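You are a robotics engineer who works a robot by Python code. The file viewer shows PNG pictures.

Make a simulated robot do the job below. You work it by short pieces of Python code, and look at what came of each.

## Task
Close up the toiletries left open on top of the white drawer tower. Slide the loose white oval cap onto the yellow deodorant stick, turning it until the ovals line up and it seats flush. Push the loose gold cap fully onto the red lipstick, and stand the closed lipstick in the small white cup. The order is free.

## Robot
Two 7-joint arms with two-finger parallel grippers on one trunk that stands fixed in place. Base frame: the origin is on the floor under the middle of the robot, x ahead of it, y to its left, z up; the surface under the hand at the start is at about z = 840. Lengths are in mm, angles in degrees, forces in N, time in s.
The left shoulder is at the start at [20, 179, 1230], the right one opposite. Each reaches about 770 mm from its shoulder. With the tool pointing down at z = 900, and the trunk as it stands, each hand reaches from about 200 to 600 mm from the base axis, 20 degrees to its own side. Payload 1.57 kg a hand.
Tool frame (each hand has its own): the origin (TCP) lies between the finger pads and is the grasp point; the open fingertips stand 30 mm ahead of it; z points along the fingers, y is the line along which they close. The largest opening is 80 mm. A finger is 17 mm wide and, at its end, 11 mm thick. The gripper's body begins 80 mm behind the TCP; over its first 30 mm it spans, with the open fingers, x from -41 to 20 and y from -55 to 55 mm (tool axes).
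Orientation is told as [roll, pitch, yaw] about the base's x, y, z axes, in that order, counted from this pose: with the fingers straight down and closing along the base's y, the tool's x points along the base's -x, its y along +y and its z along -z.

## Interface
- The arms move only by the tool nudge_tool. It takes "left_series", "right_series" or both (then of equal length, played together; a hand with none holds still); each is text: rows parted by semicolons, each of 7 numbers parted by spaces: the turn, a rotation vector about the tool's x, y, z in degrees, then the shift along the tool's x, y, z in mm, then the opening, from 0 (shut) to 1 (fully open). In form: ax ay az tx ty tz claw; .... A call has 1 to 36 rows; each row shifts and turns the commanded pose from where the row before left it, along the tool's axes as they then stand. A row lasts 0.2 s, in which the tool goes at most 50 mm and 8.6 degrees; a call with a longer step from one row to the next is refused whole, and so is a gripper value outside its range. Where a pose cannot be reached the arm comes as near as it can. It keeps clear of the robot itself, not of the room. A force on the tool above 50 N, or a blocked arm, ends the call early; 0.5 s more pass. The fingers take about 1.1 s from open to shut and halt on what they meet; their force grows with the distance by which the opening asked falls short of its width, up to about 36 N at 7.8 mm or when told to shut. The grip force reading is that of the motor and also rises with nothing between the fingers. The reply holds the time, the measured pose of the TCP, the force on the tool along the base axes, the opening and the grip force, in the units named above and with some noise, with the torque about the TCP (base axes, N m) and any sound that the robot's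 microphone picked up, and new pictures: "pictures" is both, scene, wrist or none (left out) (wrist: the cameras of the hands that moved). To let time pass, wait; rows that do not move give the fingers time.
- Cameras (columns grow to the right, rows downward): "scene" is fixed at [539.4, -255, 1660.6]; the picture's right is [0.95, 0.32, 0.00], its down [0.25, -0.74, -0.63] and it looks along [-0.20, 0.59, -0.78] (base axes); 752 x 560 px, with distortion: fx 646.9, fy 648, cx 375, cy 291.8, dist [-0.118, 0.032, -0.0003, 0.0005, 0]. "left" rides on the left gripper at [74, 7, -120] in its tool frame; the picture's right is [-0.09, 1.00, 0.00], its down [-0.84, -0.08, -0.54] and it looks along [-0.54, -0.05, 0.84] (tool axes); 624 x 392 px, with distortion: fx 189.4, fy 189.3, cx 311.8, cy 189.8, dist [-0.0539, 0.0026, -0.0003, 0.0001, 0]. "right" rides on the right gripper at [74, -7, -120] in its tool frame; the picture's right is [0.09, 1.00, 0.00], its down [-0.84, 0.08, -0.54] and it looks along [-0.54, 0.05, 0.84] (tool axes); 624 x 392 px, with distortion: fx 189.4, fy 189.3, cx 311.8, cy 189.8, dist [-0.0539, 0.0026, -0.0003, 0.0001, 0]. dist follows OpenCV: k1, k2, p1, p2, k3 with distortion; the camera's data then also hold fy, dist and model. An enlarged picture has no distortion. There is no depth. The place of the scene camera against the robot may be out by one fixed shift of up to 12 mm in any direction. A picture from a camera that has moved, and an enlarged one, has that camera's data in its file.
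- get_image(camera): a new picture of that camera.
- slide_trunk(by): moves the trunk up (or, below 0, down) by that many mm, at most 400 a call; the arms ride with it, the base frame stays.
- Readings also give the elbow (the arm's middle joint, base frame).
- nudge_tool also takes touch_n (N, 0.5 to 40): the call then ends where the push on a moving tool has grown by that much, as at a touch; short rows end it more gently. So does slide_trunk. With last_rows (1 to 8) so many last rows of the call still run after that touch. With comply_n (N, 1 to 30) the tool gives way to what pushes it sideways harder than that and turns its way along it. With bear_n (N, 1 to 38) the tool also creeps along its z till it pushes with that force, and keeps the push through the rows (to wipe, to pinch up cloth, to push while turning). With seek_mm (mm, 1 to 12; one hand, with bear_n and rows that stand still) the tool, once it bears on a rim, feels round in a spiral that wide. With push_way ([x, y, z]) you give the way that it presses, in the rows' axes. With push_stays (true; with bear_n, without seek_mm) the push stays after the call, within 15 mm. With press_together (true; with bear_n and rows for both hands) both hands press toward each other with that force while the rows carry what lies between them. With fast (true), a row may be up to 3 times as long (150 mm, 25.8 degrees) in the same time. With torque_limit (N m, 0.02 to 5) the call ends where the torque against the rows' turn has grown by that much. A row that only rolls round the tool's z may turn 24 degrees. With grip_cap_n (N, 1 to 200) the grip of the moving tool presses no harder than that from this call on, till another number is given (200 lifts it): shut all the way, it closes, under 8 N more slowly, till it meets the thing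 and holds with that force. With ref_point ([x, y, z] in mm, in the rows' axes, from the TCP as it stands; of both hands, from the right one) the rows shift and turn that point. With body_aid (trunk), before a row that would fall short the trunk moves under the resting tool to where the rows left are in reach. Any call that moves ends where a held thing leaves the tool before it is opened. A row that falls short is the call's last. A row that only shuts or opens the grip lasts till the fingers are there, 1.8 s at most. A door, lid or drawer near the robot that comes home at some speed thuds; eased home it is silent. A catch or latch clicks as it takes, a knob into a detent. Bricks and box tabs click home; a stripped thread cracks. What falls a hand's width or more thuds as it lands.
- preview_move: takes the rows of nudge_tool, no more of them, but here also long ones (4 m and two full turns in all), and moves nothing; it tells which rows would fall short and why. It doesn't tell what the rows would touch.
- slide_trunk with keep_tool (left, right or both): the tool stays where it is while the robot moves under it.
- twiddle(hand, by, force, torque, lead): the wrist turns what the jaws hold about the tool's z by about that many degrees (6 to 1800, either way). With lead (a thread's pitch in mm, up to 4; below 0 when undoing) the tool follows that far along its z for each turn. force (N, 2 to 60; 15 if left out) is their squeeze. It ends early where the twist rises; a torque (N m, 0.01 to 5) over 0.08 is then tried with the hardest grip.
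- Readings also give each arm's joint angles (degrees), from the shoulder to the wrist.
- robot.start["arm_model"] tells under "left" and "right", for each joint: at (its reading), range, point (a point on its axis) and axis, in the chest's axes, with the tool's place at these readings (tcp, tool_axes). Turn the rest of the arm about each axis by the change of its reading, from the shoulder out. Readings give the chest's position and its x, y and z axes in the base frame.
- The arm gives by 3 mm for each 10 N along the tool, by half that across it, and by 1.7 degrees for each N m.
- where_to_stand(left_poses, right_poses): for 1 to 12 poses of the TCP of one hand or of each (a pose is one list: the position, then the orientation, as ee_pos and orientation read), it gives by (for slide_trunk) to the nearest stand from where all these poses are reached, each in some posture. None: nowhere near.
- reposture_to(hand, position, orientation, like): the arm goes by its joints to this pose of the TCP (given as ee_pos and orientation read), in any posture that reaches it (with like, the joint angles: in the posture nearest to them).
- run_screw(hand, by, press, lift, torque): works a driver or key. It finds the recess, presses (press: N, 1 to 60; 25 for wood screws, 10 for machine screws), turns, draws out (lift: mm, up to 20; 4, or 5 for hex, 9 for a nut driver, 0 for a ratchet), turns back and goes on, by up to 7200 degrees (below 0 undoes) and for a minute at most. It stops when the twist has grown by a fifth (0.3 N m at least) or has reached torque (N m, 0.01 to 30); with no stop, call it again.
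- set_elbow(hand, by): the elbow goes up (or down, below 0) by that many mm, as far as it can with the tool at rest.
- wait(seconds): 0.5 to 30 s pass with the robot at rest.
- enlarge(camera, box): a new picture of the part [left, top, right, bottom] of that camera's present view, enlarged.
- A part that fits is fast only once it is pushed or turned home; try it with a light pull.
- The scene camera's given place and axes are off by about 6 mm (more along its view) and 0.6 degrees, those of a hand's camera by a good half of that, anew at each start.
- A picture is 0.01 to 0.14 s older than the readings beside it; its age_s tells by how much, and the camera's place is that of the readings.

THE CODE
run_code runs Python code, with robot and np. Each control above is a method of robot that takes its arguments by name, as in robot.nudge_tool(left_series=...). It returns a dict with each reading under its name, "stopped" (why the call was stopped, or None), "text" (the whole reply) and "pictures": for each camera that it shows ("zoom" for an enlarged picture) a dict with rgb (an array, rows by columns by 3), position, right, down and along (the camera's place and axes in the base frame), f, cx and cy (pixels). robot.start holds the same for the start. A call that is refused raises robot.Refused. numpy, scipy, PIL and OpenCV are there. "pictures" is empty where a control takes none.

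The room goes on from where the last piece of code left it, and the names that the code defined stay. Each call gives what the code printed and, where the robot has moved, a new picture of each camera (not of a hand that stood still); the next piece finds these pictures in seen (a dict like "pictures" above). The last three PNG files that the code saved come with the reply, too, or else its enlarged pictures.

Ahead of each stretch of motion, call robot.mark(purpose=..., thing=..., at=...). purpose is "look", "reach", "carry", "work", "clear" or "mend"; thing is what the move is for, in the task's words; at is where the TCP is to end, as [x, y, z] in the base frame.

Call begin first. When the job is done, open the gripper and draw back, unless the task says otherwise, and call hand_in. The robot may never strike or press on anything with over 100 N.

Request:
begin()

```text
The code runs in /workdir/runs/start0.
clock: 0.0
left_ee_pos: [259.5, 337.7, 1114.0]
left_orientation: [0.0, -0.1, 0.0]
left_ft_force: [-0.3, -0.3, -0.2]
left_torque: [0.0, 0.0, 0.03]
left_opening: 80.2
left_gripper_force: 0.1
left_joint angles: [25.6, 100.1, -10.2, 126.8, 106.8, -96.8, 34.6]
left_elbow: [26.3, 470.1, 1282.1]
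right_ee_pos: [400.9, -8.1, 1131.1]
right_orientation: [0.0, 0.0, -0.1]
right_ft_force: [0.0, -0.1, 0.5]
right_torque: [0.02, -0.02, 0.0]
right_opening: 80.0
right_gripper_force: 0.0
right_joint angles: [91.5, 17.8, -70.3, 91.4, -88.0, 110.1, -105.8]
right_elbow: [305.0, -241.4, 1246.1]
trunk travel left (down, up): [-283.0, 287.0]
chest position: [0.3, 0.2, 1229.8]
chest axes: [[1.0, 0.0, 0.0], [0.0, 1.0, 0.0], [0.0, 0.0, 1.0]]
at 0 s; pictures: scene, right, left
```

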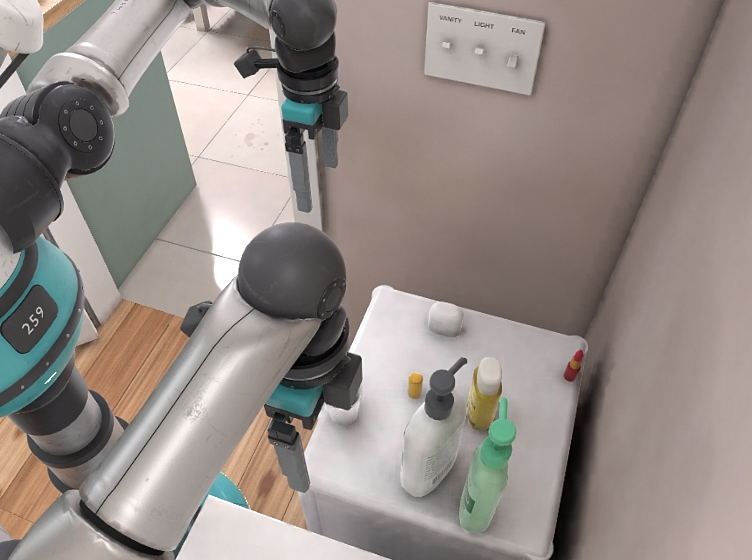

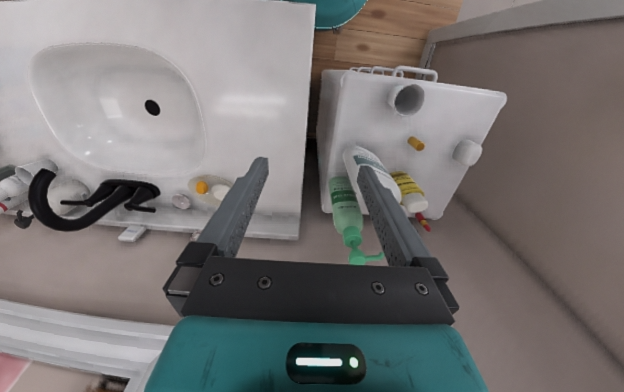

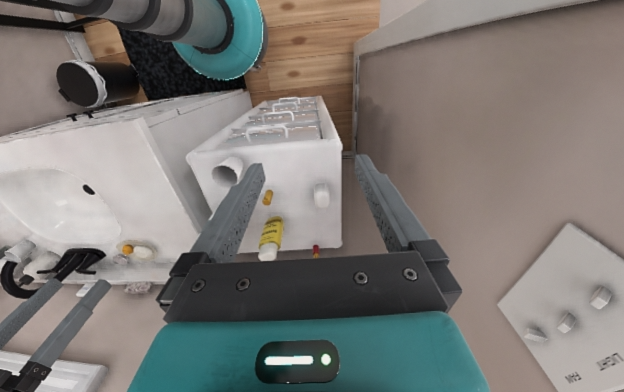

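```python
import json
s=robot.start
print(s.keys())
for k,p in s['pictures'].items():
    print(k,{a:b for a,b in p.items() if a!='rgb'})
print(json.dumps(s['arm_model'],default=str))
from PIL import Image
z=robot.enlarge(camera='scene',box=[300,270,610,560]);print(z['text'])
print({a:b for a,b in z['pictures']['zoom'].items() if a!='rgb'}, z['pictures']['zoom']['rgb'].shape)
```

```text
dict_keys(['stopped', 'text', 'clock', 'left_ee_pos', 'left_orientation', 'left_ft_force', 'left_torque', 'left_opening', 'left_gripper_force', 'left_joint angles', 'left_elbow', 'right_ee_pos', 'right_orientation', 'right_ft_force', 'right_torque', 'right_opening', 'right_gripper_force', 'right_joint angles', 'right_elbow', 'trunk travel left (down, up)', 'chest position', 'chest axes', 'pictures', 'arm_model'])
scene {'position': array([ 539.4, -255. , 1660.6]), 'right': array([0.947 , 0.3213, 0.    ]), 'down': array([ 0.2499, -0.7368, -0.6283]), 'along': array([-0.2018,  0.595 , -0.778 ]), 'f': 646.9, 'cx': 375.0, 'cy': 291.8, 'fy': 648.0, 'dist': array([-0.118 ,  0.032 , -0.0003,  0.0005,  0.    ]), 'model': 'radial', 'age_s': 0.038}
right {'position': array([ 327. ,  -13.5, 1251.4]), 'right': array([-9.130e-02,  9.959e-01,  3.000e-04]), 'down': array([0.8368, 0.0765, 0.5421]), 'along': array([ 0.5399,  0.0497, -0.8403]), 'f': 189.4, 'cx': 311.8, 'cy': 189.8, 'fy': 189.3, 'dist': array([-0.0539,  0.0026, -0.0003,  0.0001,  0.    ]), 'model': 'radial', 'age_s': 0.05}
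left {'position': array([ 186.4,  346.2, 1233.7]), 'right': array([ 0.0928,  0.9957, -0.0011]), 'down': array([ 0.8367, -0.0774,  0.5423]), 'along': array([ 0.5398, -0.0512, -0.8402]), 'f': 189.4, 'cx': 311.8, 'cy': 189.8, 'fy': 189.3, 'dist': array([-0.0539,  0.0026, -0.0003,  0.0001,  0.    ]), 'model': 'radial', 'age_s': 0.04}
{"left": {"at": [25.57, 100.14, -10.22, 126.78, 106.8, -96.82, 34.65], "range": [[-66.0, 170.0], [-23.0, 147.0], [-147.0, 147.0], [2.0, 144.0], [-164.0, 164.0], [-115.0, 115.0], [-172.0, 172.0]], "point": [[20.0, 113.2, 0.0], [20.0, 179.2, 0.0], [13.4, 265.2, 13.9], [25.2, 466.8, 53.8], [110.0, 441.1, 72.1], [259.3, 337.9, 93.9], [259.3, 337.9, 38.9]], "axis": [[0.0, -1.0, 0.0], [0.9021, 0.0, 0.4315], [0.0759, -0.9844, -0.1587], [0.258, 0.1732, -0.9505], [-0.8169, 0.5644, -0.1189], [-0.5684, -0.8228, 0.0], [-0.0001, 0.0, 1.0]], "slides": [false, false, false, false, false, false, false], "tcp": [259.4, 337.9, -116.1], "tool_axes": [[-1.0, -0.0002, -0.0001], [-0.0002, 1.0, 0.0], [0.0001, 0.0, -1.0]]}, "right": {"at": [91.5, 17.75, -70.31, 91.38, -87.98, 110.09, -105.76], "range": [[-66.0, 170.0], [-23.0, 147.0], [-147.0, 147.0], [2.0, 144.0], [-164.0, 164.0], [-115.0, 115.0], [-172.0, 172.0]], "point": [[20.0, -113.2, 0.0], [20.0, -179.2, 0.0], [103.2, -205.9, 2.2], [305.1, -242.6, 17.0], [354.2, -172.9, 47.5], [400.8, -7.7, 110.3], [400.8, -7.7, 55.3]], "axis": [[0.0, -1.0, 0.0], [0.0262, 0.0, -0.9997], [0.9521, -0.3049, 0.025], [-0.1273, -0.3208, 0.9385], [0.2551, 0.9038, 0.3436], [-0.9624, 0.2717, 0.0], [0.0, 0.0, -1.0]], "slides": [false, false, false, false, false, false, false], "tcp": [400.8, -7.7, -99.7], "tool_axes": [[-1.0, 0.0, 0.0], [0.0, 1.0, 0.0], [0.0, 0.0, -1.0]]}}
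1.87 times; it has an f, cx and cy of its own
{'position': array([ 539.4, -255. , 1660.6]), 'right': array([0.947 , 0.3213, 0.    ]), 'down': array([ 0.2499, -0.7368, -0.6283]), 'along': array([-0.2018,  0.595 , -0.778 ]), 'f': 1211.0, 'cx': 219.9, 'cy': 41.2, 'age_s': 0.038} (561, 752, 3)
at 0 s; pictures: 002_zoom.png
```

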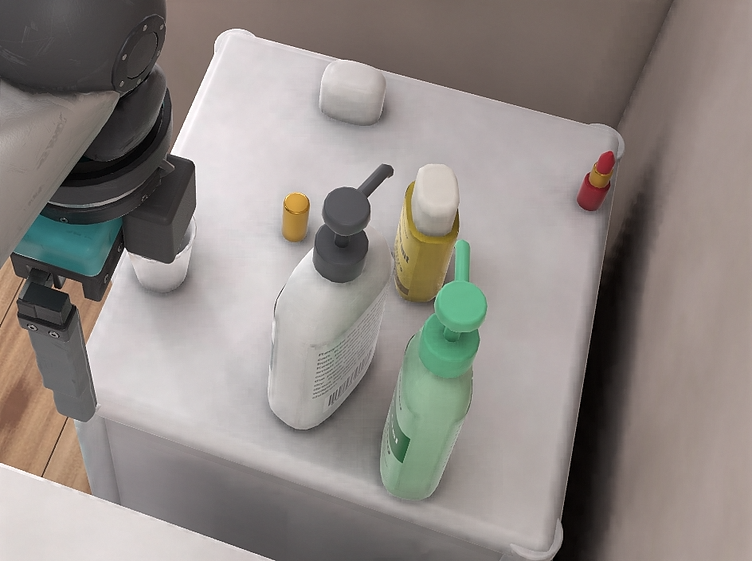

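```python
import cv2
from scipy.spatial.transform import Rotation as Rot
def zoom(cam,box,name=None):
    z=robot.enlarge(camera=cam,box=box); p=z['pictures']['zoom']
    if name: Image.fromarray(p['rgb']).save(name)
    return p
def ray(p,u,v):
    if 'dist' in p and p.get('dist') is not None:
        K=np.array([[p['f'],0,p['cx']],[0,p['fy'],p['cy']],[0,0,1]])
        xy=cv2.undistortPointsIter(np.array([[[u,v]]],float),K,np.array(p['dist'],float),None,None,(3,100,1e-9))[0,0]
    else: xy=((u-p['cx'])/p['f'],(v-p['cy'])/p['f'])
    d=np.array(p['along'])+xy[0]*np.array(p['right'])+xy[1]*np.array(p['down'])
    return np.array(p['position'],float),d/np.linalg.norm(d)
def onz(p,u,v,z):
    o,d=ray(p,u,v); return o+d*(z-o[2])/d[2]
def proj(p,X):
    X=np.atleast_2d(np.array(X,float))-np.array(p['position'])
    c=np.stack([X@p['right'],X@p['down'],X@p['along']],1)
    if 'dist' in p and p.get('dist') is not None:
        K=np.array([[p['f'],0,p['cx']],[0,p['fy'],p['cy']],[0,0,1]])
        return cv2.projectPoints(c,np.zeros(3),np.zeros(3),K,np.array(p['dist'],float))[0].reshape(-1,2)
    return np.stack([p['cx']+p['f']*c[:,0]/c[:,2],p['cy']+p['f']*c[:,1]/c[:,2]],1)
def tri(*obs):
    A=np.zeros((3,3));b=np.zeros(3);rs=[]
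    for p,u,v in obs:
        o,d=ray(p,u,v);M=np.eye(3)-np.outer(d,d);A+=M;b+=M@o;rs.append((o,M))
    X=np.linalg.solve(A,b)
    return X,[round(float(np.linalg.norm(M@(X-o))),2) for o,M in rs]
np.set_printoptions(precision=2,suppress=True)
S_cap=zoom('scene',[400,285,500,360],'a.png')
S_deo=zoom('scene',[395,345,535,450],'b.png')
S_lip=zoom('scene',[520,325,620,400],'c.png')
```

```text
at 0 s; pictures: a.png, b.png, c.png
```

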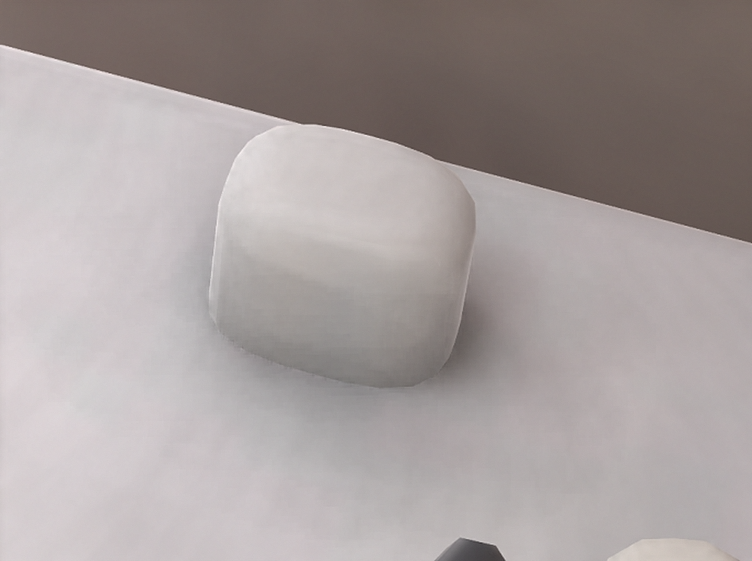

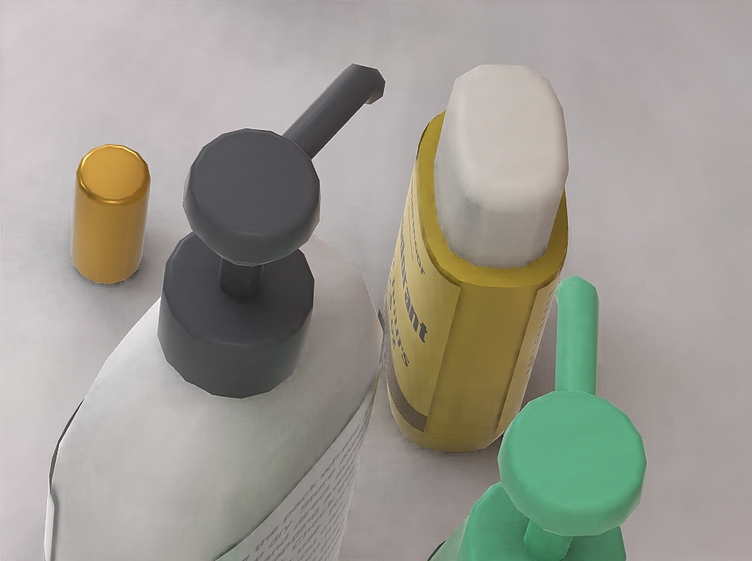

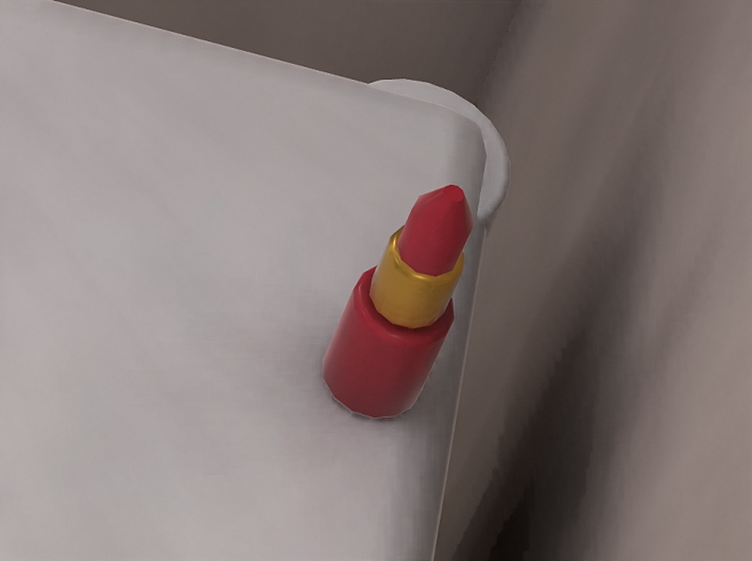

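```python
R0=zoom('right',[320,60,520,270],'a.png')
L0=zoom('left',[190,130,360,270],'b.png')
S_all=zoom('scene',[280,0,752,400],'c.png')
```

```text
at 0 s; pictures: a.png, b.png, c.png
```

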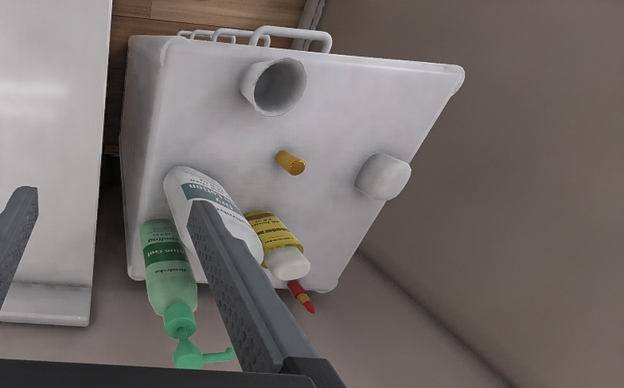

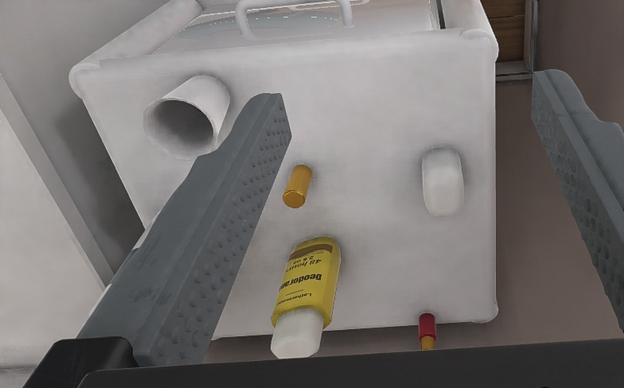

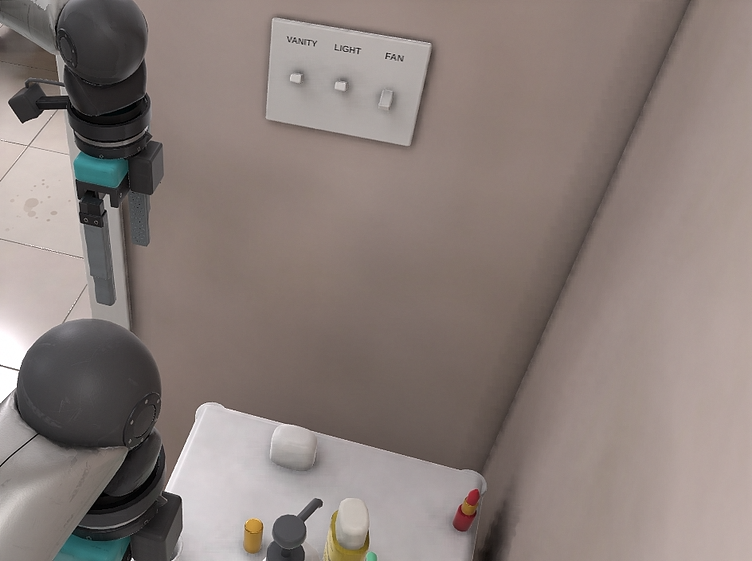

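```python
S0=z['pictures']['zoom']
print('gold top',tri((S_deo,113,172),(R0,297,167),(L0,293,200)))
print('deo top',tri((S_deo,510,130),(R0,292,270),(L0,293,348)))
print('lip tip',tri((S_lip,452,190),(R0,314,312)))
print('lip base',tri((S_lip,372,382),(R0,293,283),(L0,427,317)))
print('white cap top',tri((S_cap,348,190),(R0,392,177),(L0,444,192)))
print('corner FL',tri((S0,233,42),(R0,455,74),(L0,484,48)))
print('corner BL',tri((S0,605,140),(R0,328,286),(L0,486,310)))
print('corner BR',tri((S0,537,535),(R0,137,272)))
print('corner FR',tri((R0,175,48),(L0,88,80)))
print('cup',tri((R0,280,86),(L0,180,127)))
R1=zoom('right',[380,70,490,175],'a.png')
R2=zoom('right',[370,160,450,240],'b.png')
L1=zoom('left',[245,175,345,265],'c.png')
```

```text
gold top (array([438.96, 216.92, 881.17]), [3.81, 4.31, 0.96])
deo top (array([535.92, 211.9 , 958.73]), [3.84, 4.66, 1.92])
lip tip (array([654.12, 326.76, 896.96]), [4.21, 4.21])
lip base (array([650.47, 318.42, 836.73]), [5.37, 7.12, 2.89])
white cap top (array([446.48, 347.75, 873.95]), [4.26, 5.09, 1.66])
corner FL (array([332.39, 386.52, 832.98]), [5.33, 6.25, 3.24])
corner BL (array([655.67, 387.14, 829.22]), [4.84, 6.68, 3.6])
corner BR (array([661.53,  58.26, 817.64]), [4.48, 4.48])
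corner FR (array([330.85,  58.07, 838.94]), [0.26, 0.26])
cup (array([351.1 , 156.37, 903.02]), [1.72, 1.72])
at 0 s; pictures: a.png, b.png, c.png
```

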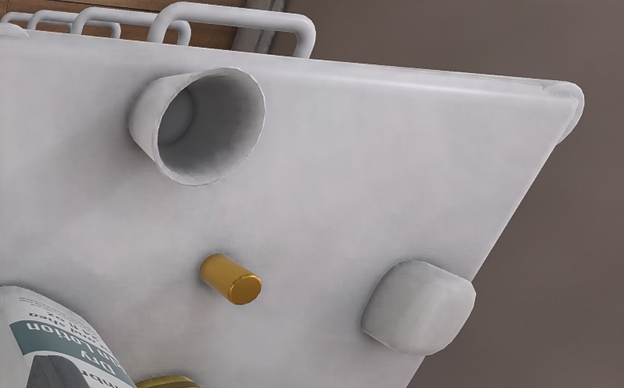

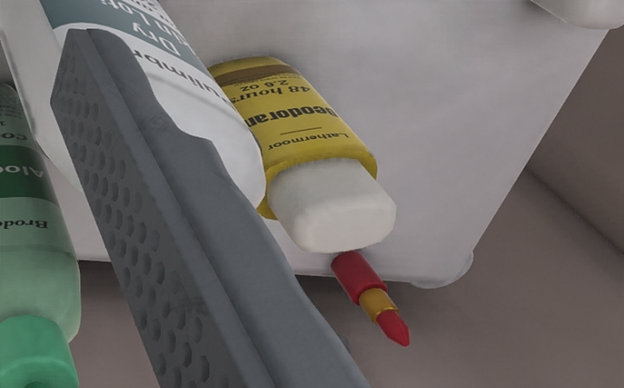

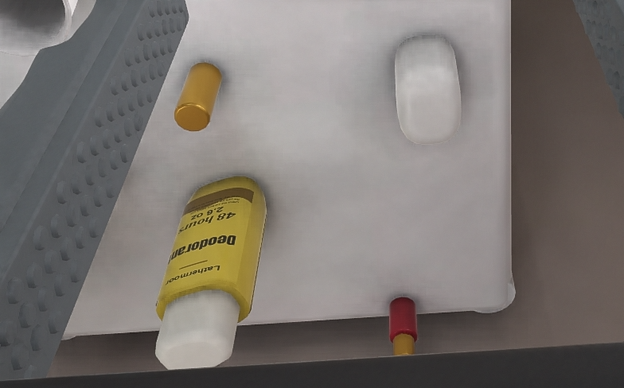

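```python
R3=zoom('right',[325,190,425,275],'a.png')
L2=zoom('left',[290,40,440,190],'b.png')
S3=zoom('scene',[390,340,560,545],'c.png')
def vplane(p,u,v):
    o,d=ray(p,u,v); return o[:2],d[:2]/np.linalg.norm(d[:2])
for a in [(690,2),(585,238),(490,452)]:
  for b in [(360,253),(515,382)]:
    o1,d1=vplane(S_all,*a);o2,d2=vplane(R0,*b)
    t=np.linalg.solve(np.array([d1,-d2]).T,o2-o1); print(o1+t[0]*d1)
Ls=s['pictures']['left'];Ss=s['pictures']['scene'];Rs=s['pictures']['right']
print('plate',tri((S_all,267,119),(Ls,570,223)),tri((S_all,411,146),(Ls,498,305)))
print('switch',tri((S_all,296,78),(Ls,600,298)),tri((S_all,386,99),(Ls,535,334)))
```

```text
[711.65 629.13]
[714.99 646.31]
[711.63 629.11]
[714.98 646.28]
[712.04 629.78]
[715.39 646.98]
plate (array([ 331.64,  597.01, 1108.15]), [0.02, 0.02]) (array([ 496.28,  596.02, 1108.47]), [0.41, 0.41])
switch (array([ 363.68,  583.9 , 1169.99]), [1.29, 1.29]) (array([ 461.09,  587.64, 1161.66]), [1.71, 1.71])
at 0 s; pictures: a.png, b.png, c.png
```

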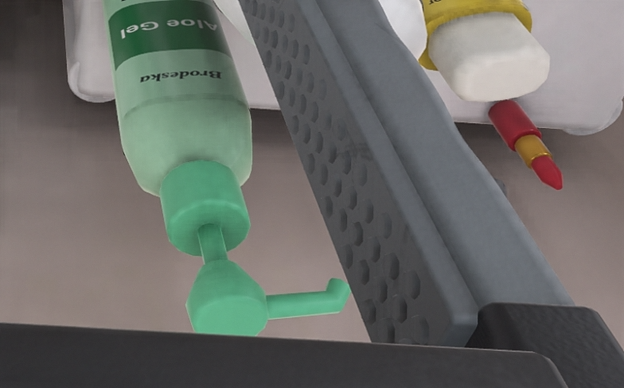

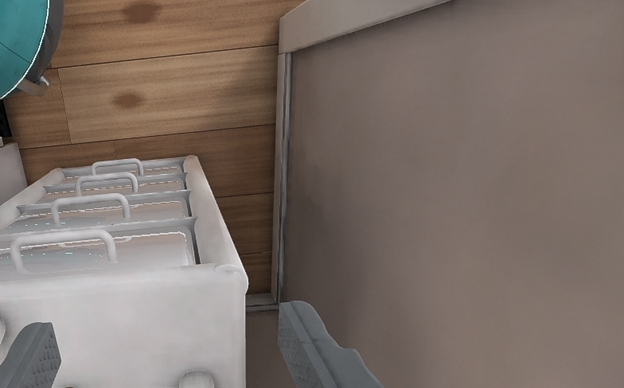

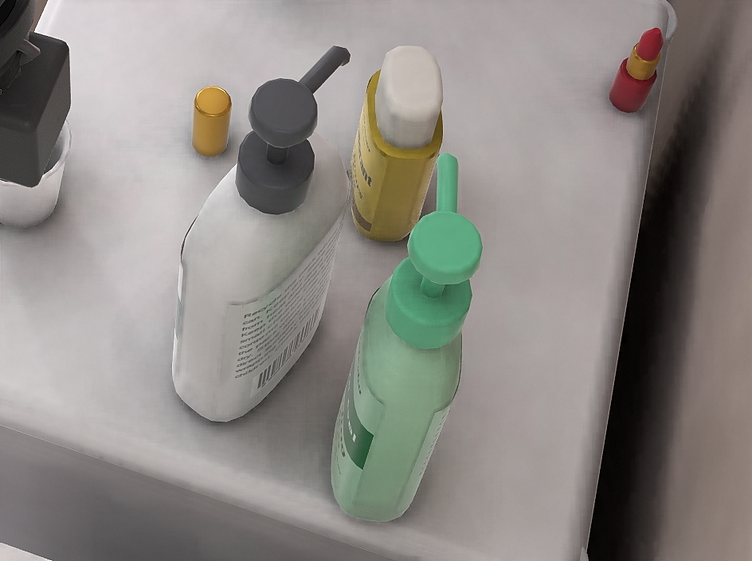

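```python
print('green head',tri((S3,445,243),(R3,228,312)))
print('green nozzle',tri((S3,447,160),(R3,338,300)))
print('green collar',tri((S3,432,289),(R3,208,227)))
for zz in (1020,1030,1040,1050,1060):
    print(zz,onz(S3,284,108,zz),onz(S3,340,52,zz-3), onz(S3,276,158,zz-30))
print('lotion base',onz(S3,222,420,838),onz(S3,178,395,838),onz(S3,262,403,838),onz(S3,322,325,838))
from scipy.optimize import least_squares
AM=s['arm_model']
def fk(hand,q,chest=np.array([0.3,0.2,1229.8])):
    m=AM[hand];R=np.eye(3);t=np.zeros(3);pts=[]
    for i in range(7):
        p=np.array(m['point'][i]);a=np.array(m['axis'][i]);a=a/np.linalg.norm(a)
        pts.append(R@p+t+chest)
        Ri=Rot.from_rotvec(a*np.radians(q[i]-m['at'][i])).as_matrix()
        t=R@(p-Ri@p)+t;R=R@Ri
    return R@np.array(m['tcp'])+t+chest,R@np.array(m['tool_axes']).T,np.array(pts)
RD=np.diag([-1.,1,-1])
def o2R(o): return Rot.from_euler('xyz',o,degrees=True).as_matrix()@RD
def R2o(R): return Rot.from_matrix(R@RD.T).as_euler('xyz',degrees=True)
print(fk('left',s['left_joint angles']))
for pitch in (0,-10,-20,-30,-40,-50):
  for yaw in (0,):
    print(pitch,yaw,robot.where_to_stand(left_poses=[[650,320,890,0,pitch,yaw]])['text'])
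```

```text
green head (array([ 566.06,   75.06, 1065.61]), [4.27, 4.27])
green nozzle (array([ 559.21,  112.16, 1063.45]), [4.42, 4.42])
green collar (array([ 567.22,   75.39, 1026.34]), [4.61, 4.61])
1020 [ 488.94  135.82 1020.  ] [ 504.85  173.59 1017.  ] [489.86 128.15 990.  ]
1030 [ 489.73  129.72 1030.  ] [ 505.39  166.93 1027.  ] [ 490.6   122.43 1000.  ]
1040 [ 490.52  123.62 1040.  ] [ 505.93  160.27 1037.  ] [ 491.34  116.72 1010.  ]
1050 [ 491.31  117.52 1050.  ] [ 506.46  153.61 1047.  ] [ 492.08  111.01 1020.  ]
1060 [ 492.09  111.42 1060.  ] [ 507.    146.95 1057.  ] [ 492.81  105.29 1030.  ]
lotion base [491.63  65.64 838.  ] [467.45  70.79 838.  ] [507.93  80.22 838.  ] [525.96 129.42 838.  ]
(array([ 259.86,  337.84, 1113.79]), array([[-1.,  0.,  0.],
       [ 0.,  1., -0.],
       [-0., -0., -1.]]), array([[  20.3 ,  113.4 , 1229.8 ],
       [  20.3 ,  179.4 , 1229.8 ],
       [  13.72,  265.41, 1243.64],
       [  25.56,  467.03, 1283.43],
       [ 110.32,  441.28, 1301.81],
       [ 259.53,  337.99, 1323.79],
       [ 259.59,  337.95, 1268.79]]))
0 0 by: None
-10 0 by: None
-20 0 by: None
-30 0 by: None
-40 0 by: -200.0
-50 0 by: -200.0
at 0 s; pictures: scene
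```

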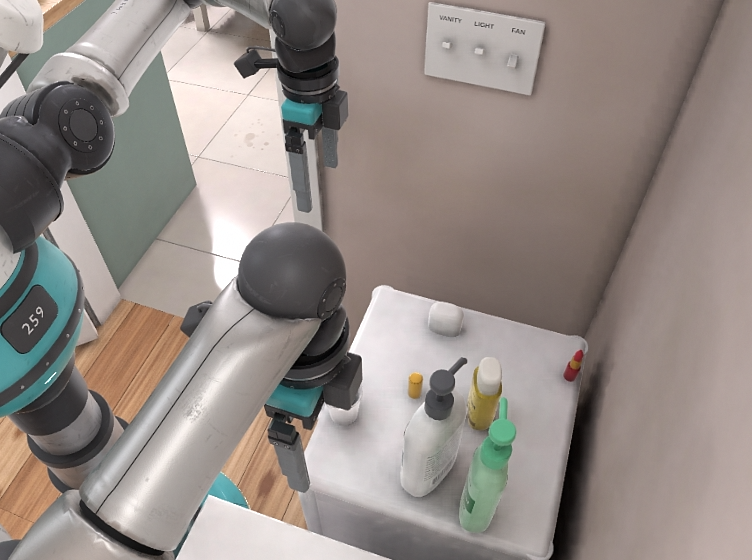

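```python
from scipy.spatial import ConvexHull
from scipy.ndimage import map_coordinates, gaussian_filter
def ring(a,b,n,z,N=96):
    t=np.linspace(0,2*np.pi,N,endpoint=False)
    r=(np.abs(np.cos(t))**n+np.abs(np.sin(t))**n)**(-1/n)
    return np.stack([a*r*np.cos(t),b*r*np.sin(t),np.full(N,z)],1)
def Rz(a): return Rot.from_euler('z',a,degrees=True).as_matrix()
def sdist(poly,pts):
    A=poly;B=np.roll(poly,-1,0);d=B-A
    pts=np.array(pts,float)
    w=pts[:,None]-A[None];t=np.clip((w*d).sum(2)/np.maximum((d*d).sum(1),1e-12),0,1)
    e=w-t[...,None]*d;D=np.linalg.norm(e,axis=2);i=D.argmin(1);k=np.arange(len(pts))
    area=np.sum(A[:,0]*B[:,1]-A[:,1]*B[:,0])
    sg=-np.sign((d[i,0]*w[k,i,1]-d[i,1]*w[k,i,0])*area)
    return D[k,i]*sg
def hull(p,X):
    uv=proj(p,X);return uv[ConvexHull(uv).vertices]
def ortho(p,z,x0,x1,y0,y1,sc=6):
    # top view: up=+x, left=+y
    xs=np.arange(x1,x0,-1/sc);ys=np.arange(y1,y0,-1/sc)
    Y,X=np.meshgrid(ys,xs);uv=proj(p,np.stack([X.ravel(),Y.ravel(),np.full(X.size,z)],1)).astype(np.float32)
    return cv2.remap(p['rgb'],uv[:,0].reshape(X.shape),uv[:,1].reshape(X.shape),cv2.INTER_CUBIC)
def show(p,polys=[],pts=[],name='a.png',sc=1.5,crop=None,gain=None):
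    im=p['rgb'].copy();o=np.zeros(2)
    if crop: im=im[crop[1]:crop[3],crop[0]:crop[2]];o=np.array(crop[:2])
    if gain: im=np.clip((im.astype(float)-gain[0])*255/(gain[1]-gain[0]),0,255).astype(np.uint8)
    im=cv2.resize(im,None,fx=sc,fy=sc,interpolation=cv2.INTER_CUBIC)
    for P in polys: cv2.polylines(im,[np.round((((P-o)+.5)*sc-.5)*16).astype(np.int32)],True,(0,120,255),1,cv2.LINE_AA,4)
    for q in pts: cv2.circle(im,tuple(np.round(((np.array(q)-o+.5)*sc-.5)*16).astype(int).tolist()),24,(255,0,0),-1,cv2.LINE_AA,4)
    if name: Image.fromarray(im).save(name)
    return im
a=np.hstack([ortho(p,932,495,580,170,255,5) for p in (S_deo,R2,L1)])
b=np.hstack([ortho(p,838,405,490,305,390,5) for p in (S_cap,R1,L1)])
Image.fromarray(np.vstack([a,b])).save('a.png')
SG=zoom('scene',[220,30,380,220],'b.png')
SR=zoom('scene',[240,320,400,500],'c.png')
```

```text
at 0 s; pictures: a.png, b.png, c.png
```

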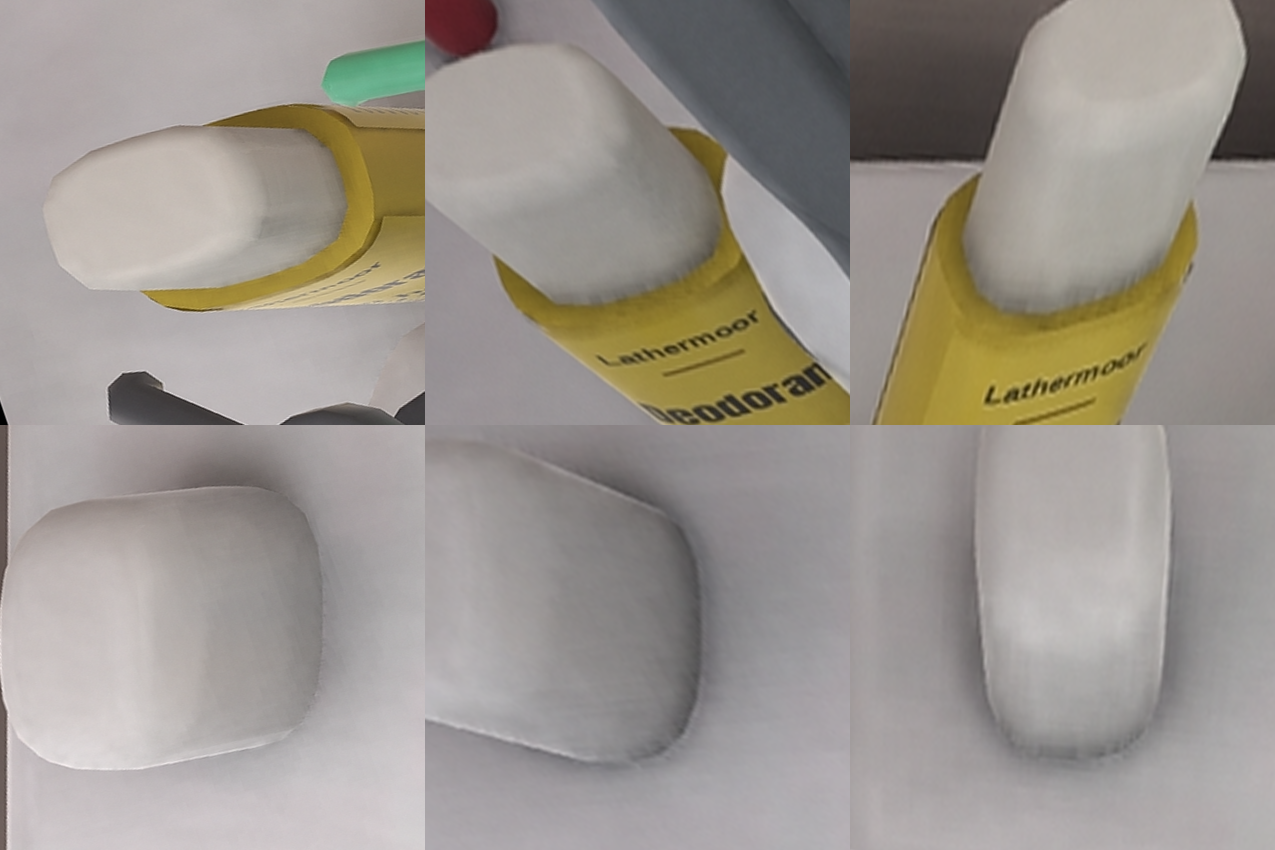

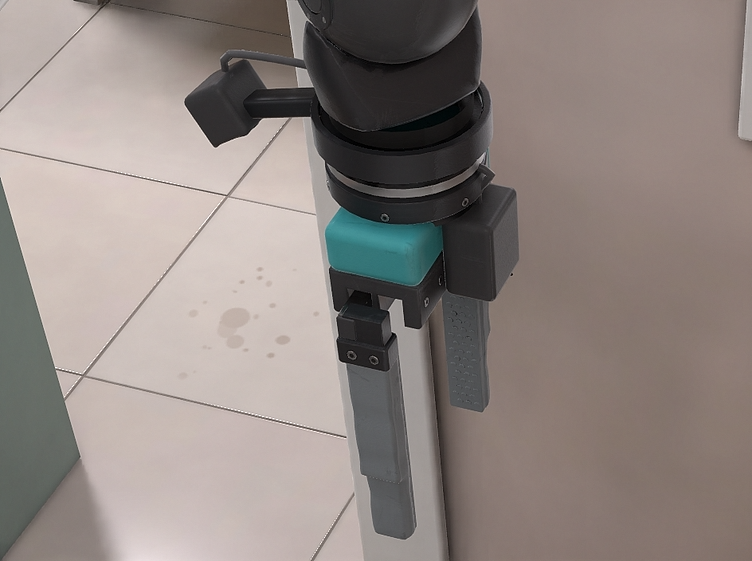

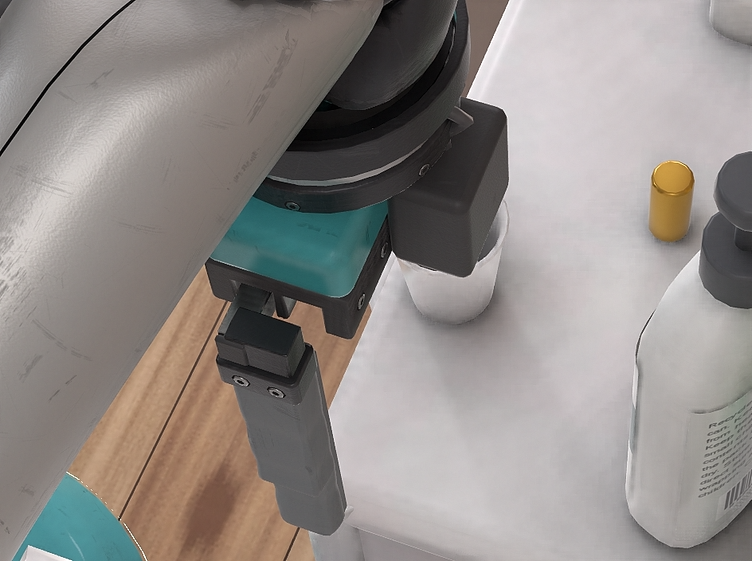

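```python
RF1=zoom('right',[225,140,305,200]);RF2=zoom('right',[335,140,415,200])
LF1=zoom('left',[220,140,300,200]);LF2=zoom('left',[330,140,410,200])
print(RF1['rgb'].shape)
Image.fromarray(np.vstack([np.hstack([RF1['rgb'],RF2['rgb']]),np.hstack([LF1['rgb'],LF2['rgb']])])).save('a.png')
LP=zoom('left',[490,215,624,392]);SP=zoom('scene',[415,0,560,105])
Image.fromarray(LP['rgb']).save('b.png');Image.fromarray(SP['rgb']).save('c.png')
for p in (L0,L1,LF1,LF2,LP): print(p['position'],p['right']*100,p['along']*100)
pl=np.array([259.6,337.9,1113.9]);pr=np.array([401,-7.8,1130.8])
print(proj(SG,[pl+[0,-51,-30],pl+[0,40,-30]]),proj(SR,[pr+[0,-51,-30]]))
for P,pp,sg in ((RF1,pr,-1),(RF2,pr,1),(LF1,pl,-1),(LF2,pl,1)):
    print(proj(P,[pp+[-8.5,sg*40,-30],pp+[8.5,sg*40,-30],pp+[-8.5,sg*51,-30]]).ravel())
```

```text
(388, 624, 3)
[ 186.4  346.2 1233.7] [ 9.28 99.57 -0.11] [ 53.98  -5.12 -84.02]
[ 186.4  346.2 1233.7] [ 9.28 99.57 -0.11] [ 53.98  -5.12 -84.02]
[ 186.4  346.2 1233.7] [ 9.28 99.57 -0.11] [ 53.98  -5.12 -84.02]
[ 186.4  346.2 1233.7] [ 9.28 99.57 -0.11] [ 53.98  -5.12 -84.02]
[ 186.4  346.2 1233.7] [ 9.28 99.57 -0.11] [ 53.98  -5.12 -84.02]
[[393.16 527.07]
 [466.85 401.29]] [[315.49 501.95]]
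[311.35 100.4  316.7  213.94 227.38  93.27]
[193.21 151.36 167.14 259.04 272.2  158.07]
[336.87 149.87 364.35 258.37 257.43 156.72]
[221.28  98.59 217.   212.53 305.45  91.33]
at 0 s; pictures: a.png, b.png, c.png
```

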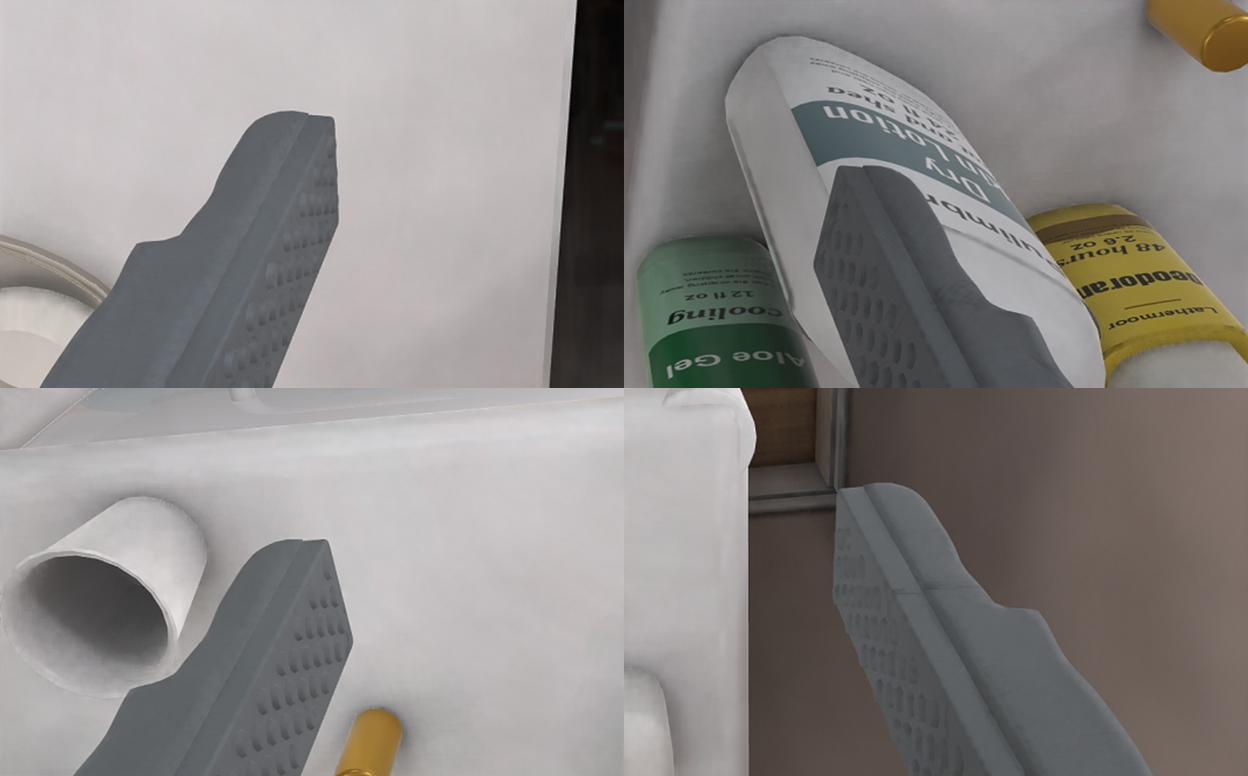

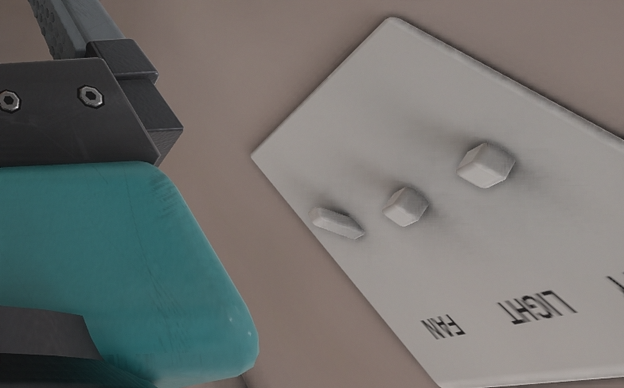

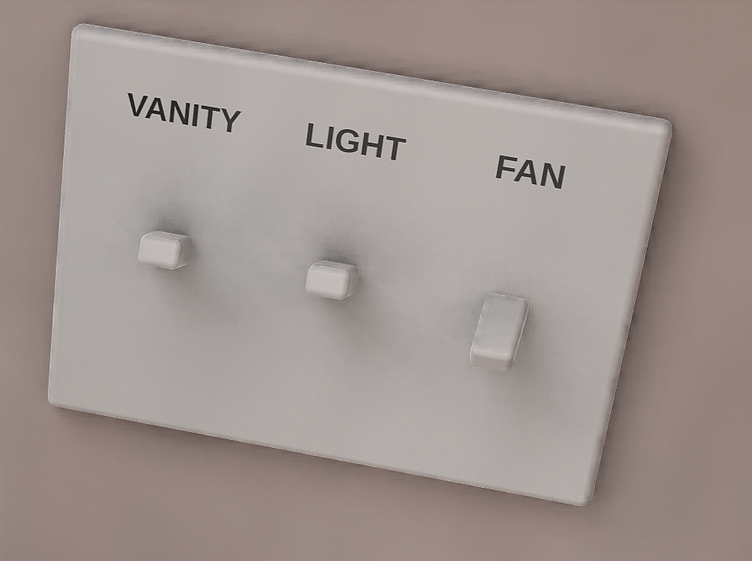

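```python
for P in (S0,S_cap,S_deo,S_lip,S_all,S3,SG,SR,SP,Ss): P['cam']='scene'
for P in (R0,R1,R2,R3,RF1,RF2,Rs): P['cam']='right'
for P in (L0,L1,L2,LF1,LF2,LP,Ls): P['cam']='left'
def zoom(cam,box,name=None):
    z=robot.enlarge(camera=cam,box=[int(round(b)) for b in box]); p=z['pictures']['zoom'];p['cam']=cam
    if name: Image.fromarray(p['rgb']).save(name)
    return p
CAL={c:np.zeros(6) for c in ('scene','left','right')}
def cor(p,cal=None):
    c=(cal or CAL)[p['cam']];A=np.array([p['right'],p['down'],p['along']]).T
    B=A@Rot.from_rotvec(np.radians(c[3:])).as_matrix()
    q=dict(p);q['position']=np.array(p['position'])+A@c[:3];q['right'],q['down'],q['along']=B.T
    return q
known=[(RF1,334,117,pr+[-8,-40,-30],.4),(RF1,339,220,pr+[8,-40,-30],.4),(RF2,213,166,pr+[-8,40,-30],.4),(RF2,190,265,pr+[8,40,-30],.4),
(LF1,328,152,pl+[-8,-40,-30],.4),(LF1,353,254,pl+[8,-40,-30],.4),(LF2,214,100,pl+[-8,40,-30],.4),(LF2,209,206,pl+[8,40,-30],.4),
(SG,394,537,pl+[0,-50,-29.5],1),(SG,467,409,pl+[0,40,-30],.6),(SR,310,529,pr+[0,-50,-29.5],1)]
feat={'gold':[(S_deo,113,171),(R1,246,289),(L1,192,116),(RF2,607,44)],
'tip':[(S_lip,453,189),(R2,405,344),(R3,558,187)],
'deotop':[(S_deo,510,128),(R2,340,222),(L1,192,353)],
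'plateA':[(SP,49,405),(LP,390,15)],'plateB':[(SP,587,506),(LP,250,156)],
'light':[(SP,355,142),(LP,538,306)],'fan':[(SP,531,172),(LP,443,326)],
'ghead':[(S3,445,242),(R3,228,313)]}
fw={'deotop':1.5,'ghead':2,'plateA':1.5,'plateB':1.5,'light':1.5,'fan':1.5}
def perp(p,u,v,X):
    o,d=ray(p,u,v);w=X-o;e=w-d*(w@d);return e
def bundle():
    names=list(feat);X0=[tri(*[(cor(p),u,v) for p,u,v in feat[n]])[0] for n in names]
    def res(x):
        cal={c:x[6*i:6*i+6] for i,c in enumerate(('scene','left','right'))};r=[]
        r+=list(cal['scene']/[7,7,8,.4,.4,.4])+list(cal['left']/[2,2,2.5,.25,.25,.25])+list(cal['right']/[2,2,2.5,.25,.25,.25])
        for p,u,v,X,sg in known: r+=list(perp(cor(p,cal),u,v,X)/sg)
        for i,n in enumerate(names):
            for p,u,v in feat[n]: r+=list(perp(cor(p,cal),u,v,x[18+3*i:21+3*i])/fw.get(n,.5))
        return np.array(r)
    o=least_squares(res,np.concatenate([CAL['scene'],CAL['left'],CAL['right']]+X0))
    for i,c in enumerate(('scene','left','right')): CAL[c]=o.x[6*i:6*i+6]
    print(CAL,o.cost)
    for n in names: print(n,tri(*[(cor(p),u,v) for p,u,v in feat[n]]))
bundle()
def T(*obs): return tri(*[(cor(p),u,v) for p,u,v in obs])
print('white cap top',T((S_cap,348,190),(R0,392,177),(L0,444,192)))
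print('green nozzle',T((S3,447,160),(R3,338,300)))
print('cup',T((R1,212,126),(LF1,88,235)))
a=np.hstack([ortho(cor(p),932,495,580,170,255,5) for p in (S_deo,R2,L1)])
b=np.hstack([ortho(cor(p),840,405,490,305,390,5) for p in (S_cap,R1,L1)])
Image.fromarray(np.vstack([a,b])).save('a.png')
def ik(hand,p,R,cz,q0):
    rg=np.array(AM[hand]['range']);ch=np.array([.3,.2,cz])
    def res(q):
        P,Q,_=fk(hand,q,ch);return np.concatenate([P-p,np.degrees(Rot.from_matrix(Q@R.T).as_rotvec())*3,(q-q0)*.003])
    o=least_squares(res,np.clip(q0,rg[:,0]+1,rg[:,1]-1),bounds=(rg[:,0],rg[:,1]))
    return o.x,round(float(np.linalg.norm(o.fun[:6])),2),fk(hand,o.x,ch)[2][3]
q0=np.array(s['left_joint angles'])
for cz in (1230,1130,1030):
    q=q0
    for p,o in (([446,345,940],[0,0,0]),([446,345,878],[0,0,0]),([536,209,1020],[0,0,-74]),([536,209,970],[0,0,-74])):
        q,e,el=ik('left',np.array(p),o2R(o),cz,q);print(cz,p,q,e,el)
```

```text
{'scene': array([ 3.85, -7.6 ,  9.03, -0.16, -0.32,  0.12]), 'left': array([ 0.53,  0.13,  0.05, -0.05,  0.22,  0.08]), 'right': array([-3.08, -1.2 , -0.58,  0.07,  0.03,  0.09])} 9.708240064934751
gold (array([437.41, 219.22, 881.62]), [0.21, 0.37, 0.11, 0.58])
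tip (array([648.34, 320.89, 905.26]), [0.15, 0.12, 0.1])
deotop (array([534.35, 213.31, 959.25]), [1.65, 2.0, 0.67])
plateA (array([ 329.46,  594.02, 1109.7 ]), [0.7, 0.7])
plateB (array([ 491.36,  592.45, 1110.51]), [0.56, 0.56])
light (array([ 410.34,  593.99, 1206.25]), [0.5, 0.5])
fan (array([ 458.64,  592.48, 1206.51]), [0.75, 0.75])
ghead (array([ 562.1 ,   74.9 , 1070.26]), [0.61, 0.61])
white cap top (array([444.75, 348.87, 875.22]), [2.75, 4.46, 2.14])
green nozzle (array([ 555.83,  111.8 , 1067.07]), [0.19, 0.19])
cup (array([352.18, 156.44, 900.87]), [0.11, 0.11])
1230 [446, 345, 940] [ 50.21  52.23 -43.13  80.68  64.76 -98.55  16.76] 0.0 [ 182.38  397.76 1121.92]
1230 [446, 345, 878] [ 45.3   49.59 -45.08  75.24  61.81 -90.14  14.47] 0.0 [ 179.46  388.13 1100.64]
1230 [536, 209, 1020] [  74.9    27.29  -56.35   58.4    63.93 -104.45  -50.25] 0.0 [ 284.74  291.94 1174.89]
1230 [536, 209, 970] [ 70.11  26.99 -57.47  57.14  62.37 -98.68 -51.09] 0.0 [ 279.73  290.29 1152.34]
1130 [446, 345, 940] [-48.8  134.59  24.56  83.02 125.03 -64.56  12.99] 0.0 [ 197.43  378.6  1250.75]
1130 [446, 345, 878] [-57.32 135.    24.38  82.49 123.38 -56.36  13.69] 0.0 [ 214.55  377.1  1223.89]
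1130 [536, 209, 1020] [-66.   147.    64.96  64.55 112.43 -84.72 -47.1 ] 15.81 [ 261.11  316.54 1224.  ]
1130 [536, 209, 970] [-66.   147.    55.43  68.9  116.12 -74.49 -46.74] 17.79 [ 261.61  318.51 1219.75]
1030 [446, 345, 940] [  88.95   55.4   -63.34   77.55   83.41 -115.     20.55] 0.0 [ 206.75  404.75 1039.31]
1030 [446, 345, 878] [  81.09   58.28  -64.88   81.86   82.61 -106.58   21.48] 0.0 [ 195.03  413.65 1014.76]
1030 [536, 209, 1020] [ 106.92   17.88  -73.7    32.03   80.25 -115.    -59.67] 0.0 [ 291.17  242.93 1120.7 ]
1030 [536, 209, 970] [  99.85   24.29  -72.82   45.84   81.49 -111.45  -52.69] 0.0 [ 291.39  274.54 1085.58]
at 0 s; pictures: a.png
```

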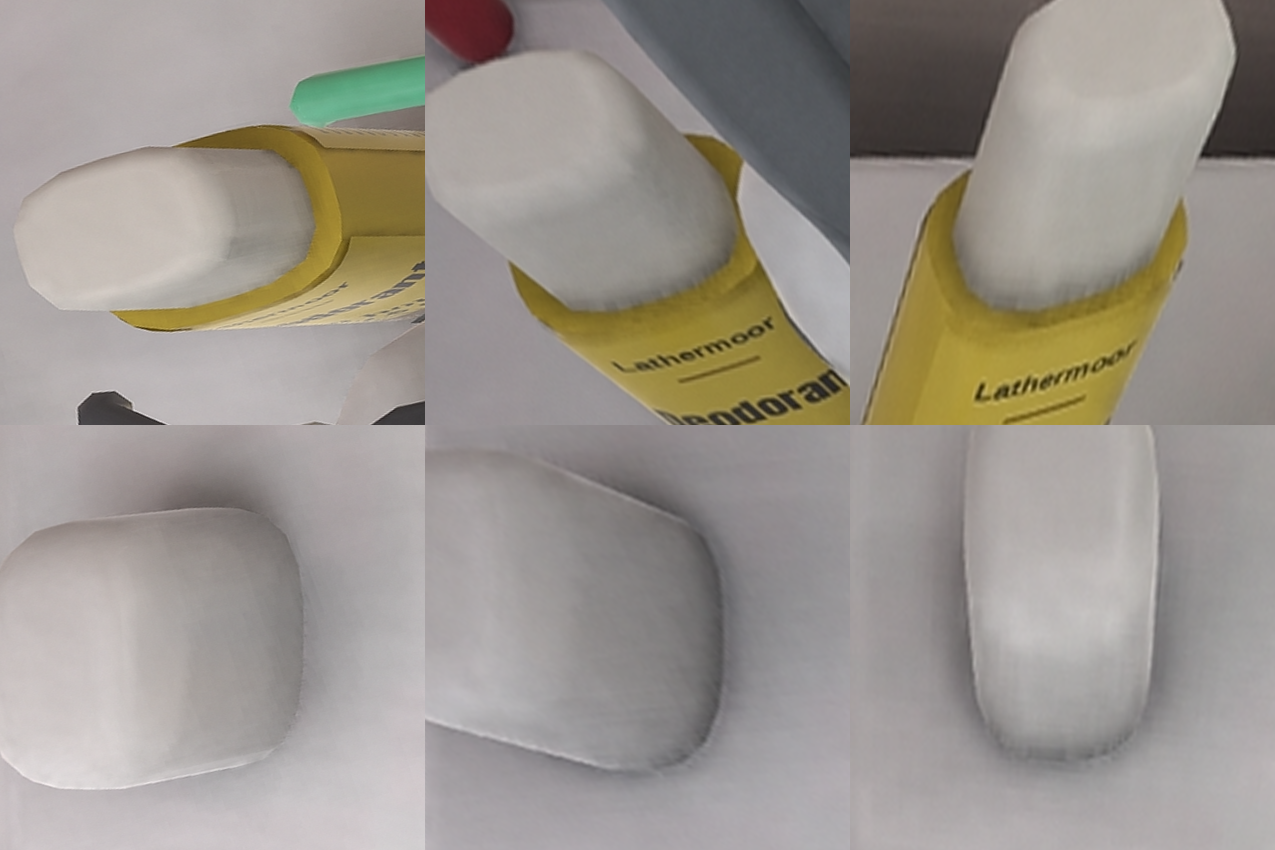

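```python
from scipy.spatial.transform import Slerp
from scipy.interpolate import CubicSpline
CMD={'p':np.array([259.6,337.9,1113.9]),'R':o2R([0,0,0]),'g':1.0}
def plan(wps,speed=170,rspeed=32,blend=30,start=None,nmin=2):
    # wps: (pos,R,grip); corners rounded, smooth start and stop
    st=start or CMD
    P=[st['p']]+[np.array(w[0],float) for w in wps];Q=[st['R']]+[w[1] for w in wps];G=[st['g']]+[w[2] for w in wps]
    dt=[max(np.linalg.norm(P[i+1]-P[i])/speed,np.degrees(Rot.from_matrix(Q[i].T@Q[i+1]).magnitude())/rspeed,abs(G[i+1]-G[i])*1.2,1e-3) for i in range(len(wps))]
    t=np.r_[0,np.cumsum(dt)];Tt=t[-1];sl=Slerp(t,Rot.from_matrix(Q));P=np.array(P)
    ramp=min(.5,Tt);n=max(nmin,int(np.ceil((Tt+ramp)/.2)))
    tt=np.linspace(0,1,n*50+1);fr=min(.5,ramp/(Tt+ramp));v=np.clip(np.minimum(tt,1-tt)/fr,0,1);sv=np.r_[0,np.cumsum((v[1:]+v[:-1])/2)];sv=(sv/sv[-1]*Tt)[50::50]
    out=[]
    for x in sv:
        x=min(x,Tt);h=min(blend/speed,x,Tt-x);xs=np.clip(np.linspace(x-h,x+h,21),0,Tt)
        p=np.array([np.interp(xs,t,P[:,k]).mean() for k in range(3)])
        out.append((p,sl(xs).mean().as_matrix(),float(np.interp(x,t,G))))
    return out
def rows(path,start=None):
    st=start or CMD;p,R=st['p'],st['R'];o=[]
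    for p2,R2_,g in path:
        a=np.degrees(Rot.from_matrix(R.T@R2_).as_rotvec());t=R.T@(p2-p)
        o.append(' '.join('%.4f'%x for x in [*a,*t,g]));p,R=p2,R2_
    return '; '.join(o)
def brief(r):
    print('stopped:',r['stopped']);
    print('\n'.join(l for l in r['text'].split('\n') if not l.startswith('right_') and not l.startswith('chest axes')))
def go(path,**kw):
    global last
    r=robot.nudge_tool(left_series=rows(path),**kw);last=r
    CMD['p'],CMD['R'],CMD['g']=path[-1]
    brief(r);print('cmd',CMD['p'],R2o(CMD['R']))
    return r
path=plan([([440,347,985],o2R([0,0,-1]),.72),([447,347,930],o2R([0,0,-1]),.7)])
print(len(path),robot.preview_move(left_series=rows(path))['text'])
robot.mark(purpose='reach',thing='white oval cap',at=[447,347,880])
r=go(path)
```

```text
11 every row is in reach
stopped: None
clock: 2.6
left_ee_pos: [447.5, 346.7, 931.0]
left_orientation: [0.0, 0.2, -0.9]
left_ft_force: [-0.8, -0.2, 0.7]
left_torque: [0.0, 0.0, 0.0]
left_opening: 57.7
left_gripper_force: 0.0
left_joint angles: [-66.8, 134.5, 28.7, 78.8, 120.3, -53.0, 13.0]
left_elbow: [226.9, 377.8, 1291.8]
left joints allow a turn about the tool's z of: [180.0, -170.0]
trunk travel left (down, up): [-283.0, 287.0]
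chest position: [0.4, 0.1, 1229.7]
cmd [447. 347. 930.] [ 0.  0. -1.]
at 3 s; pictures: scene, left
```

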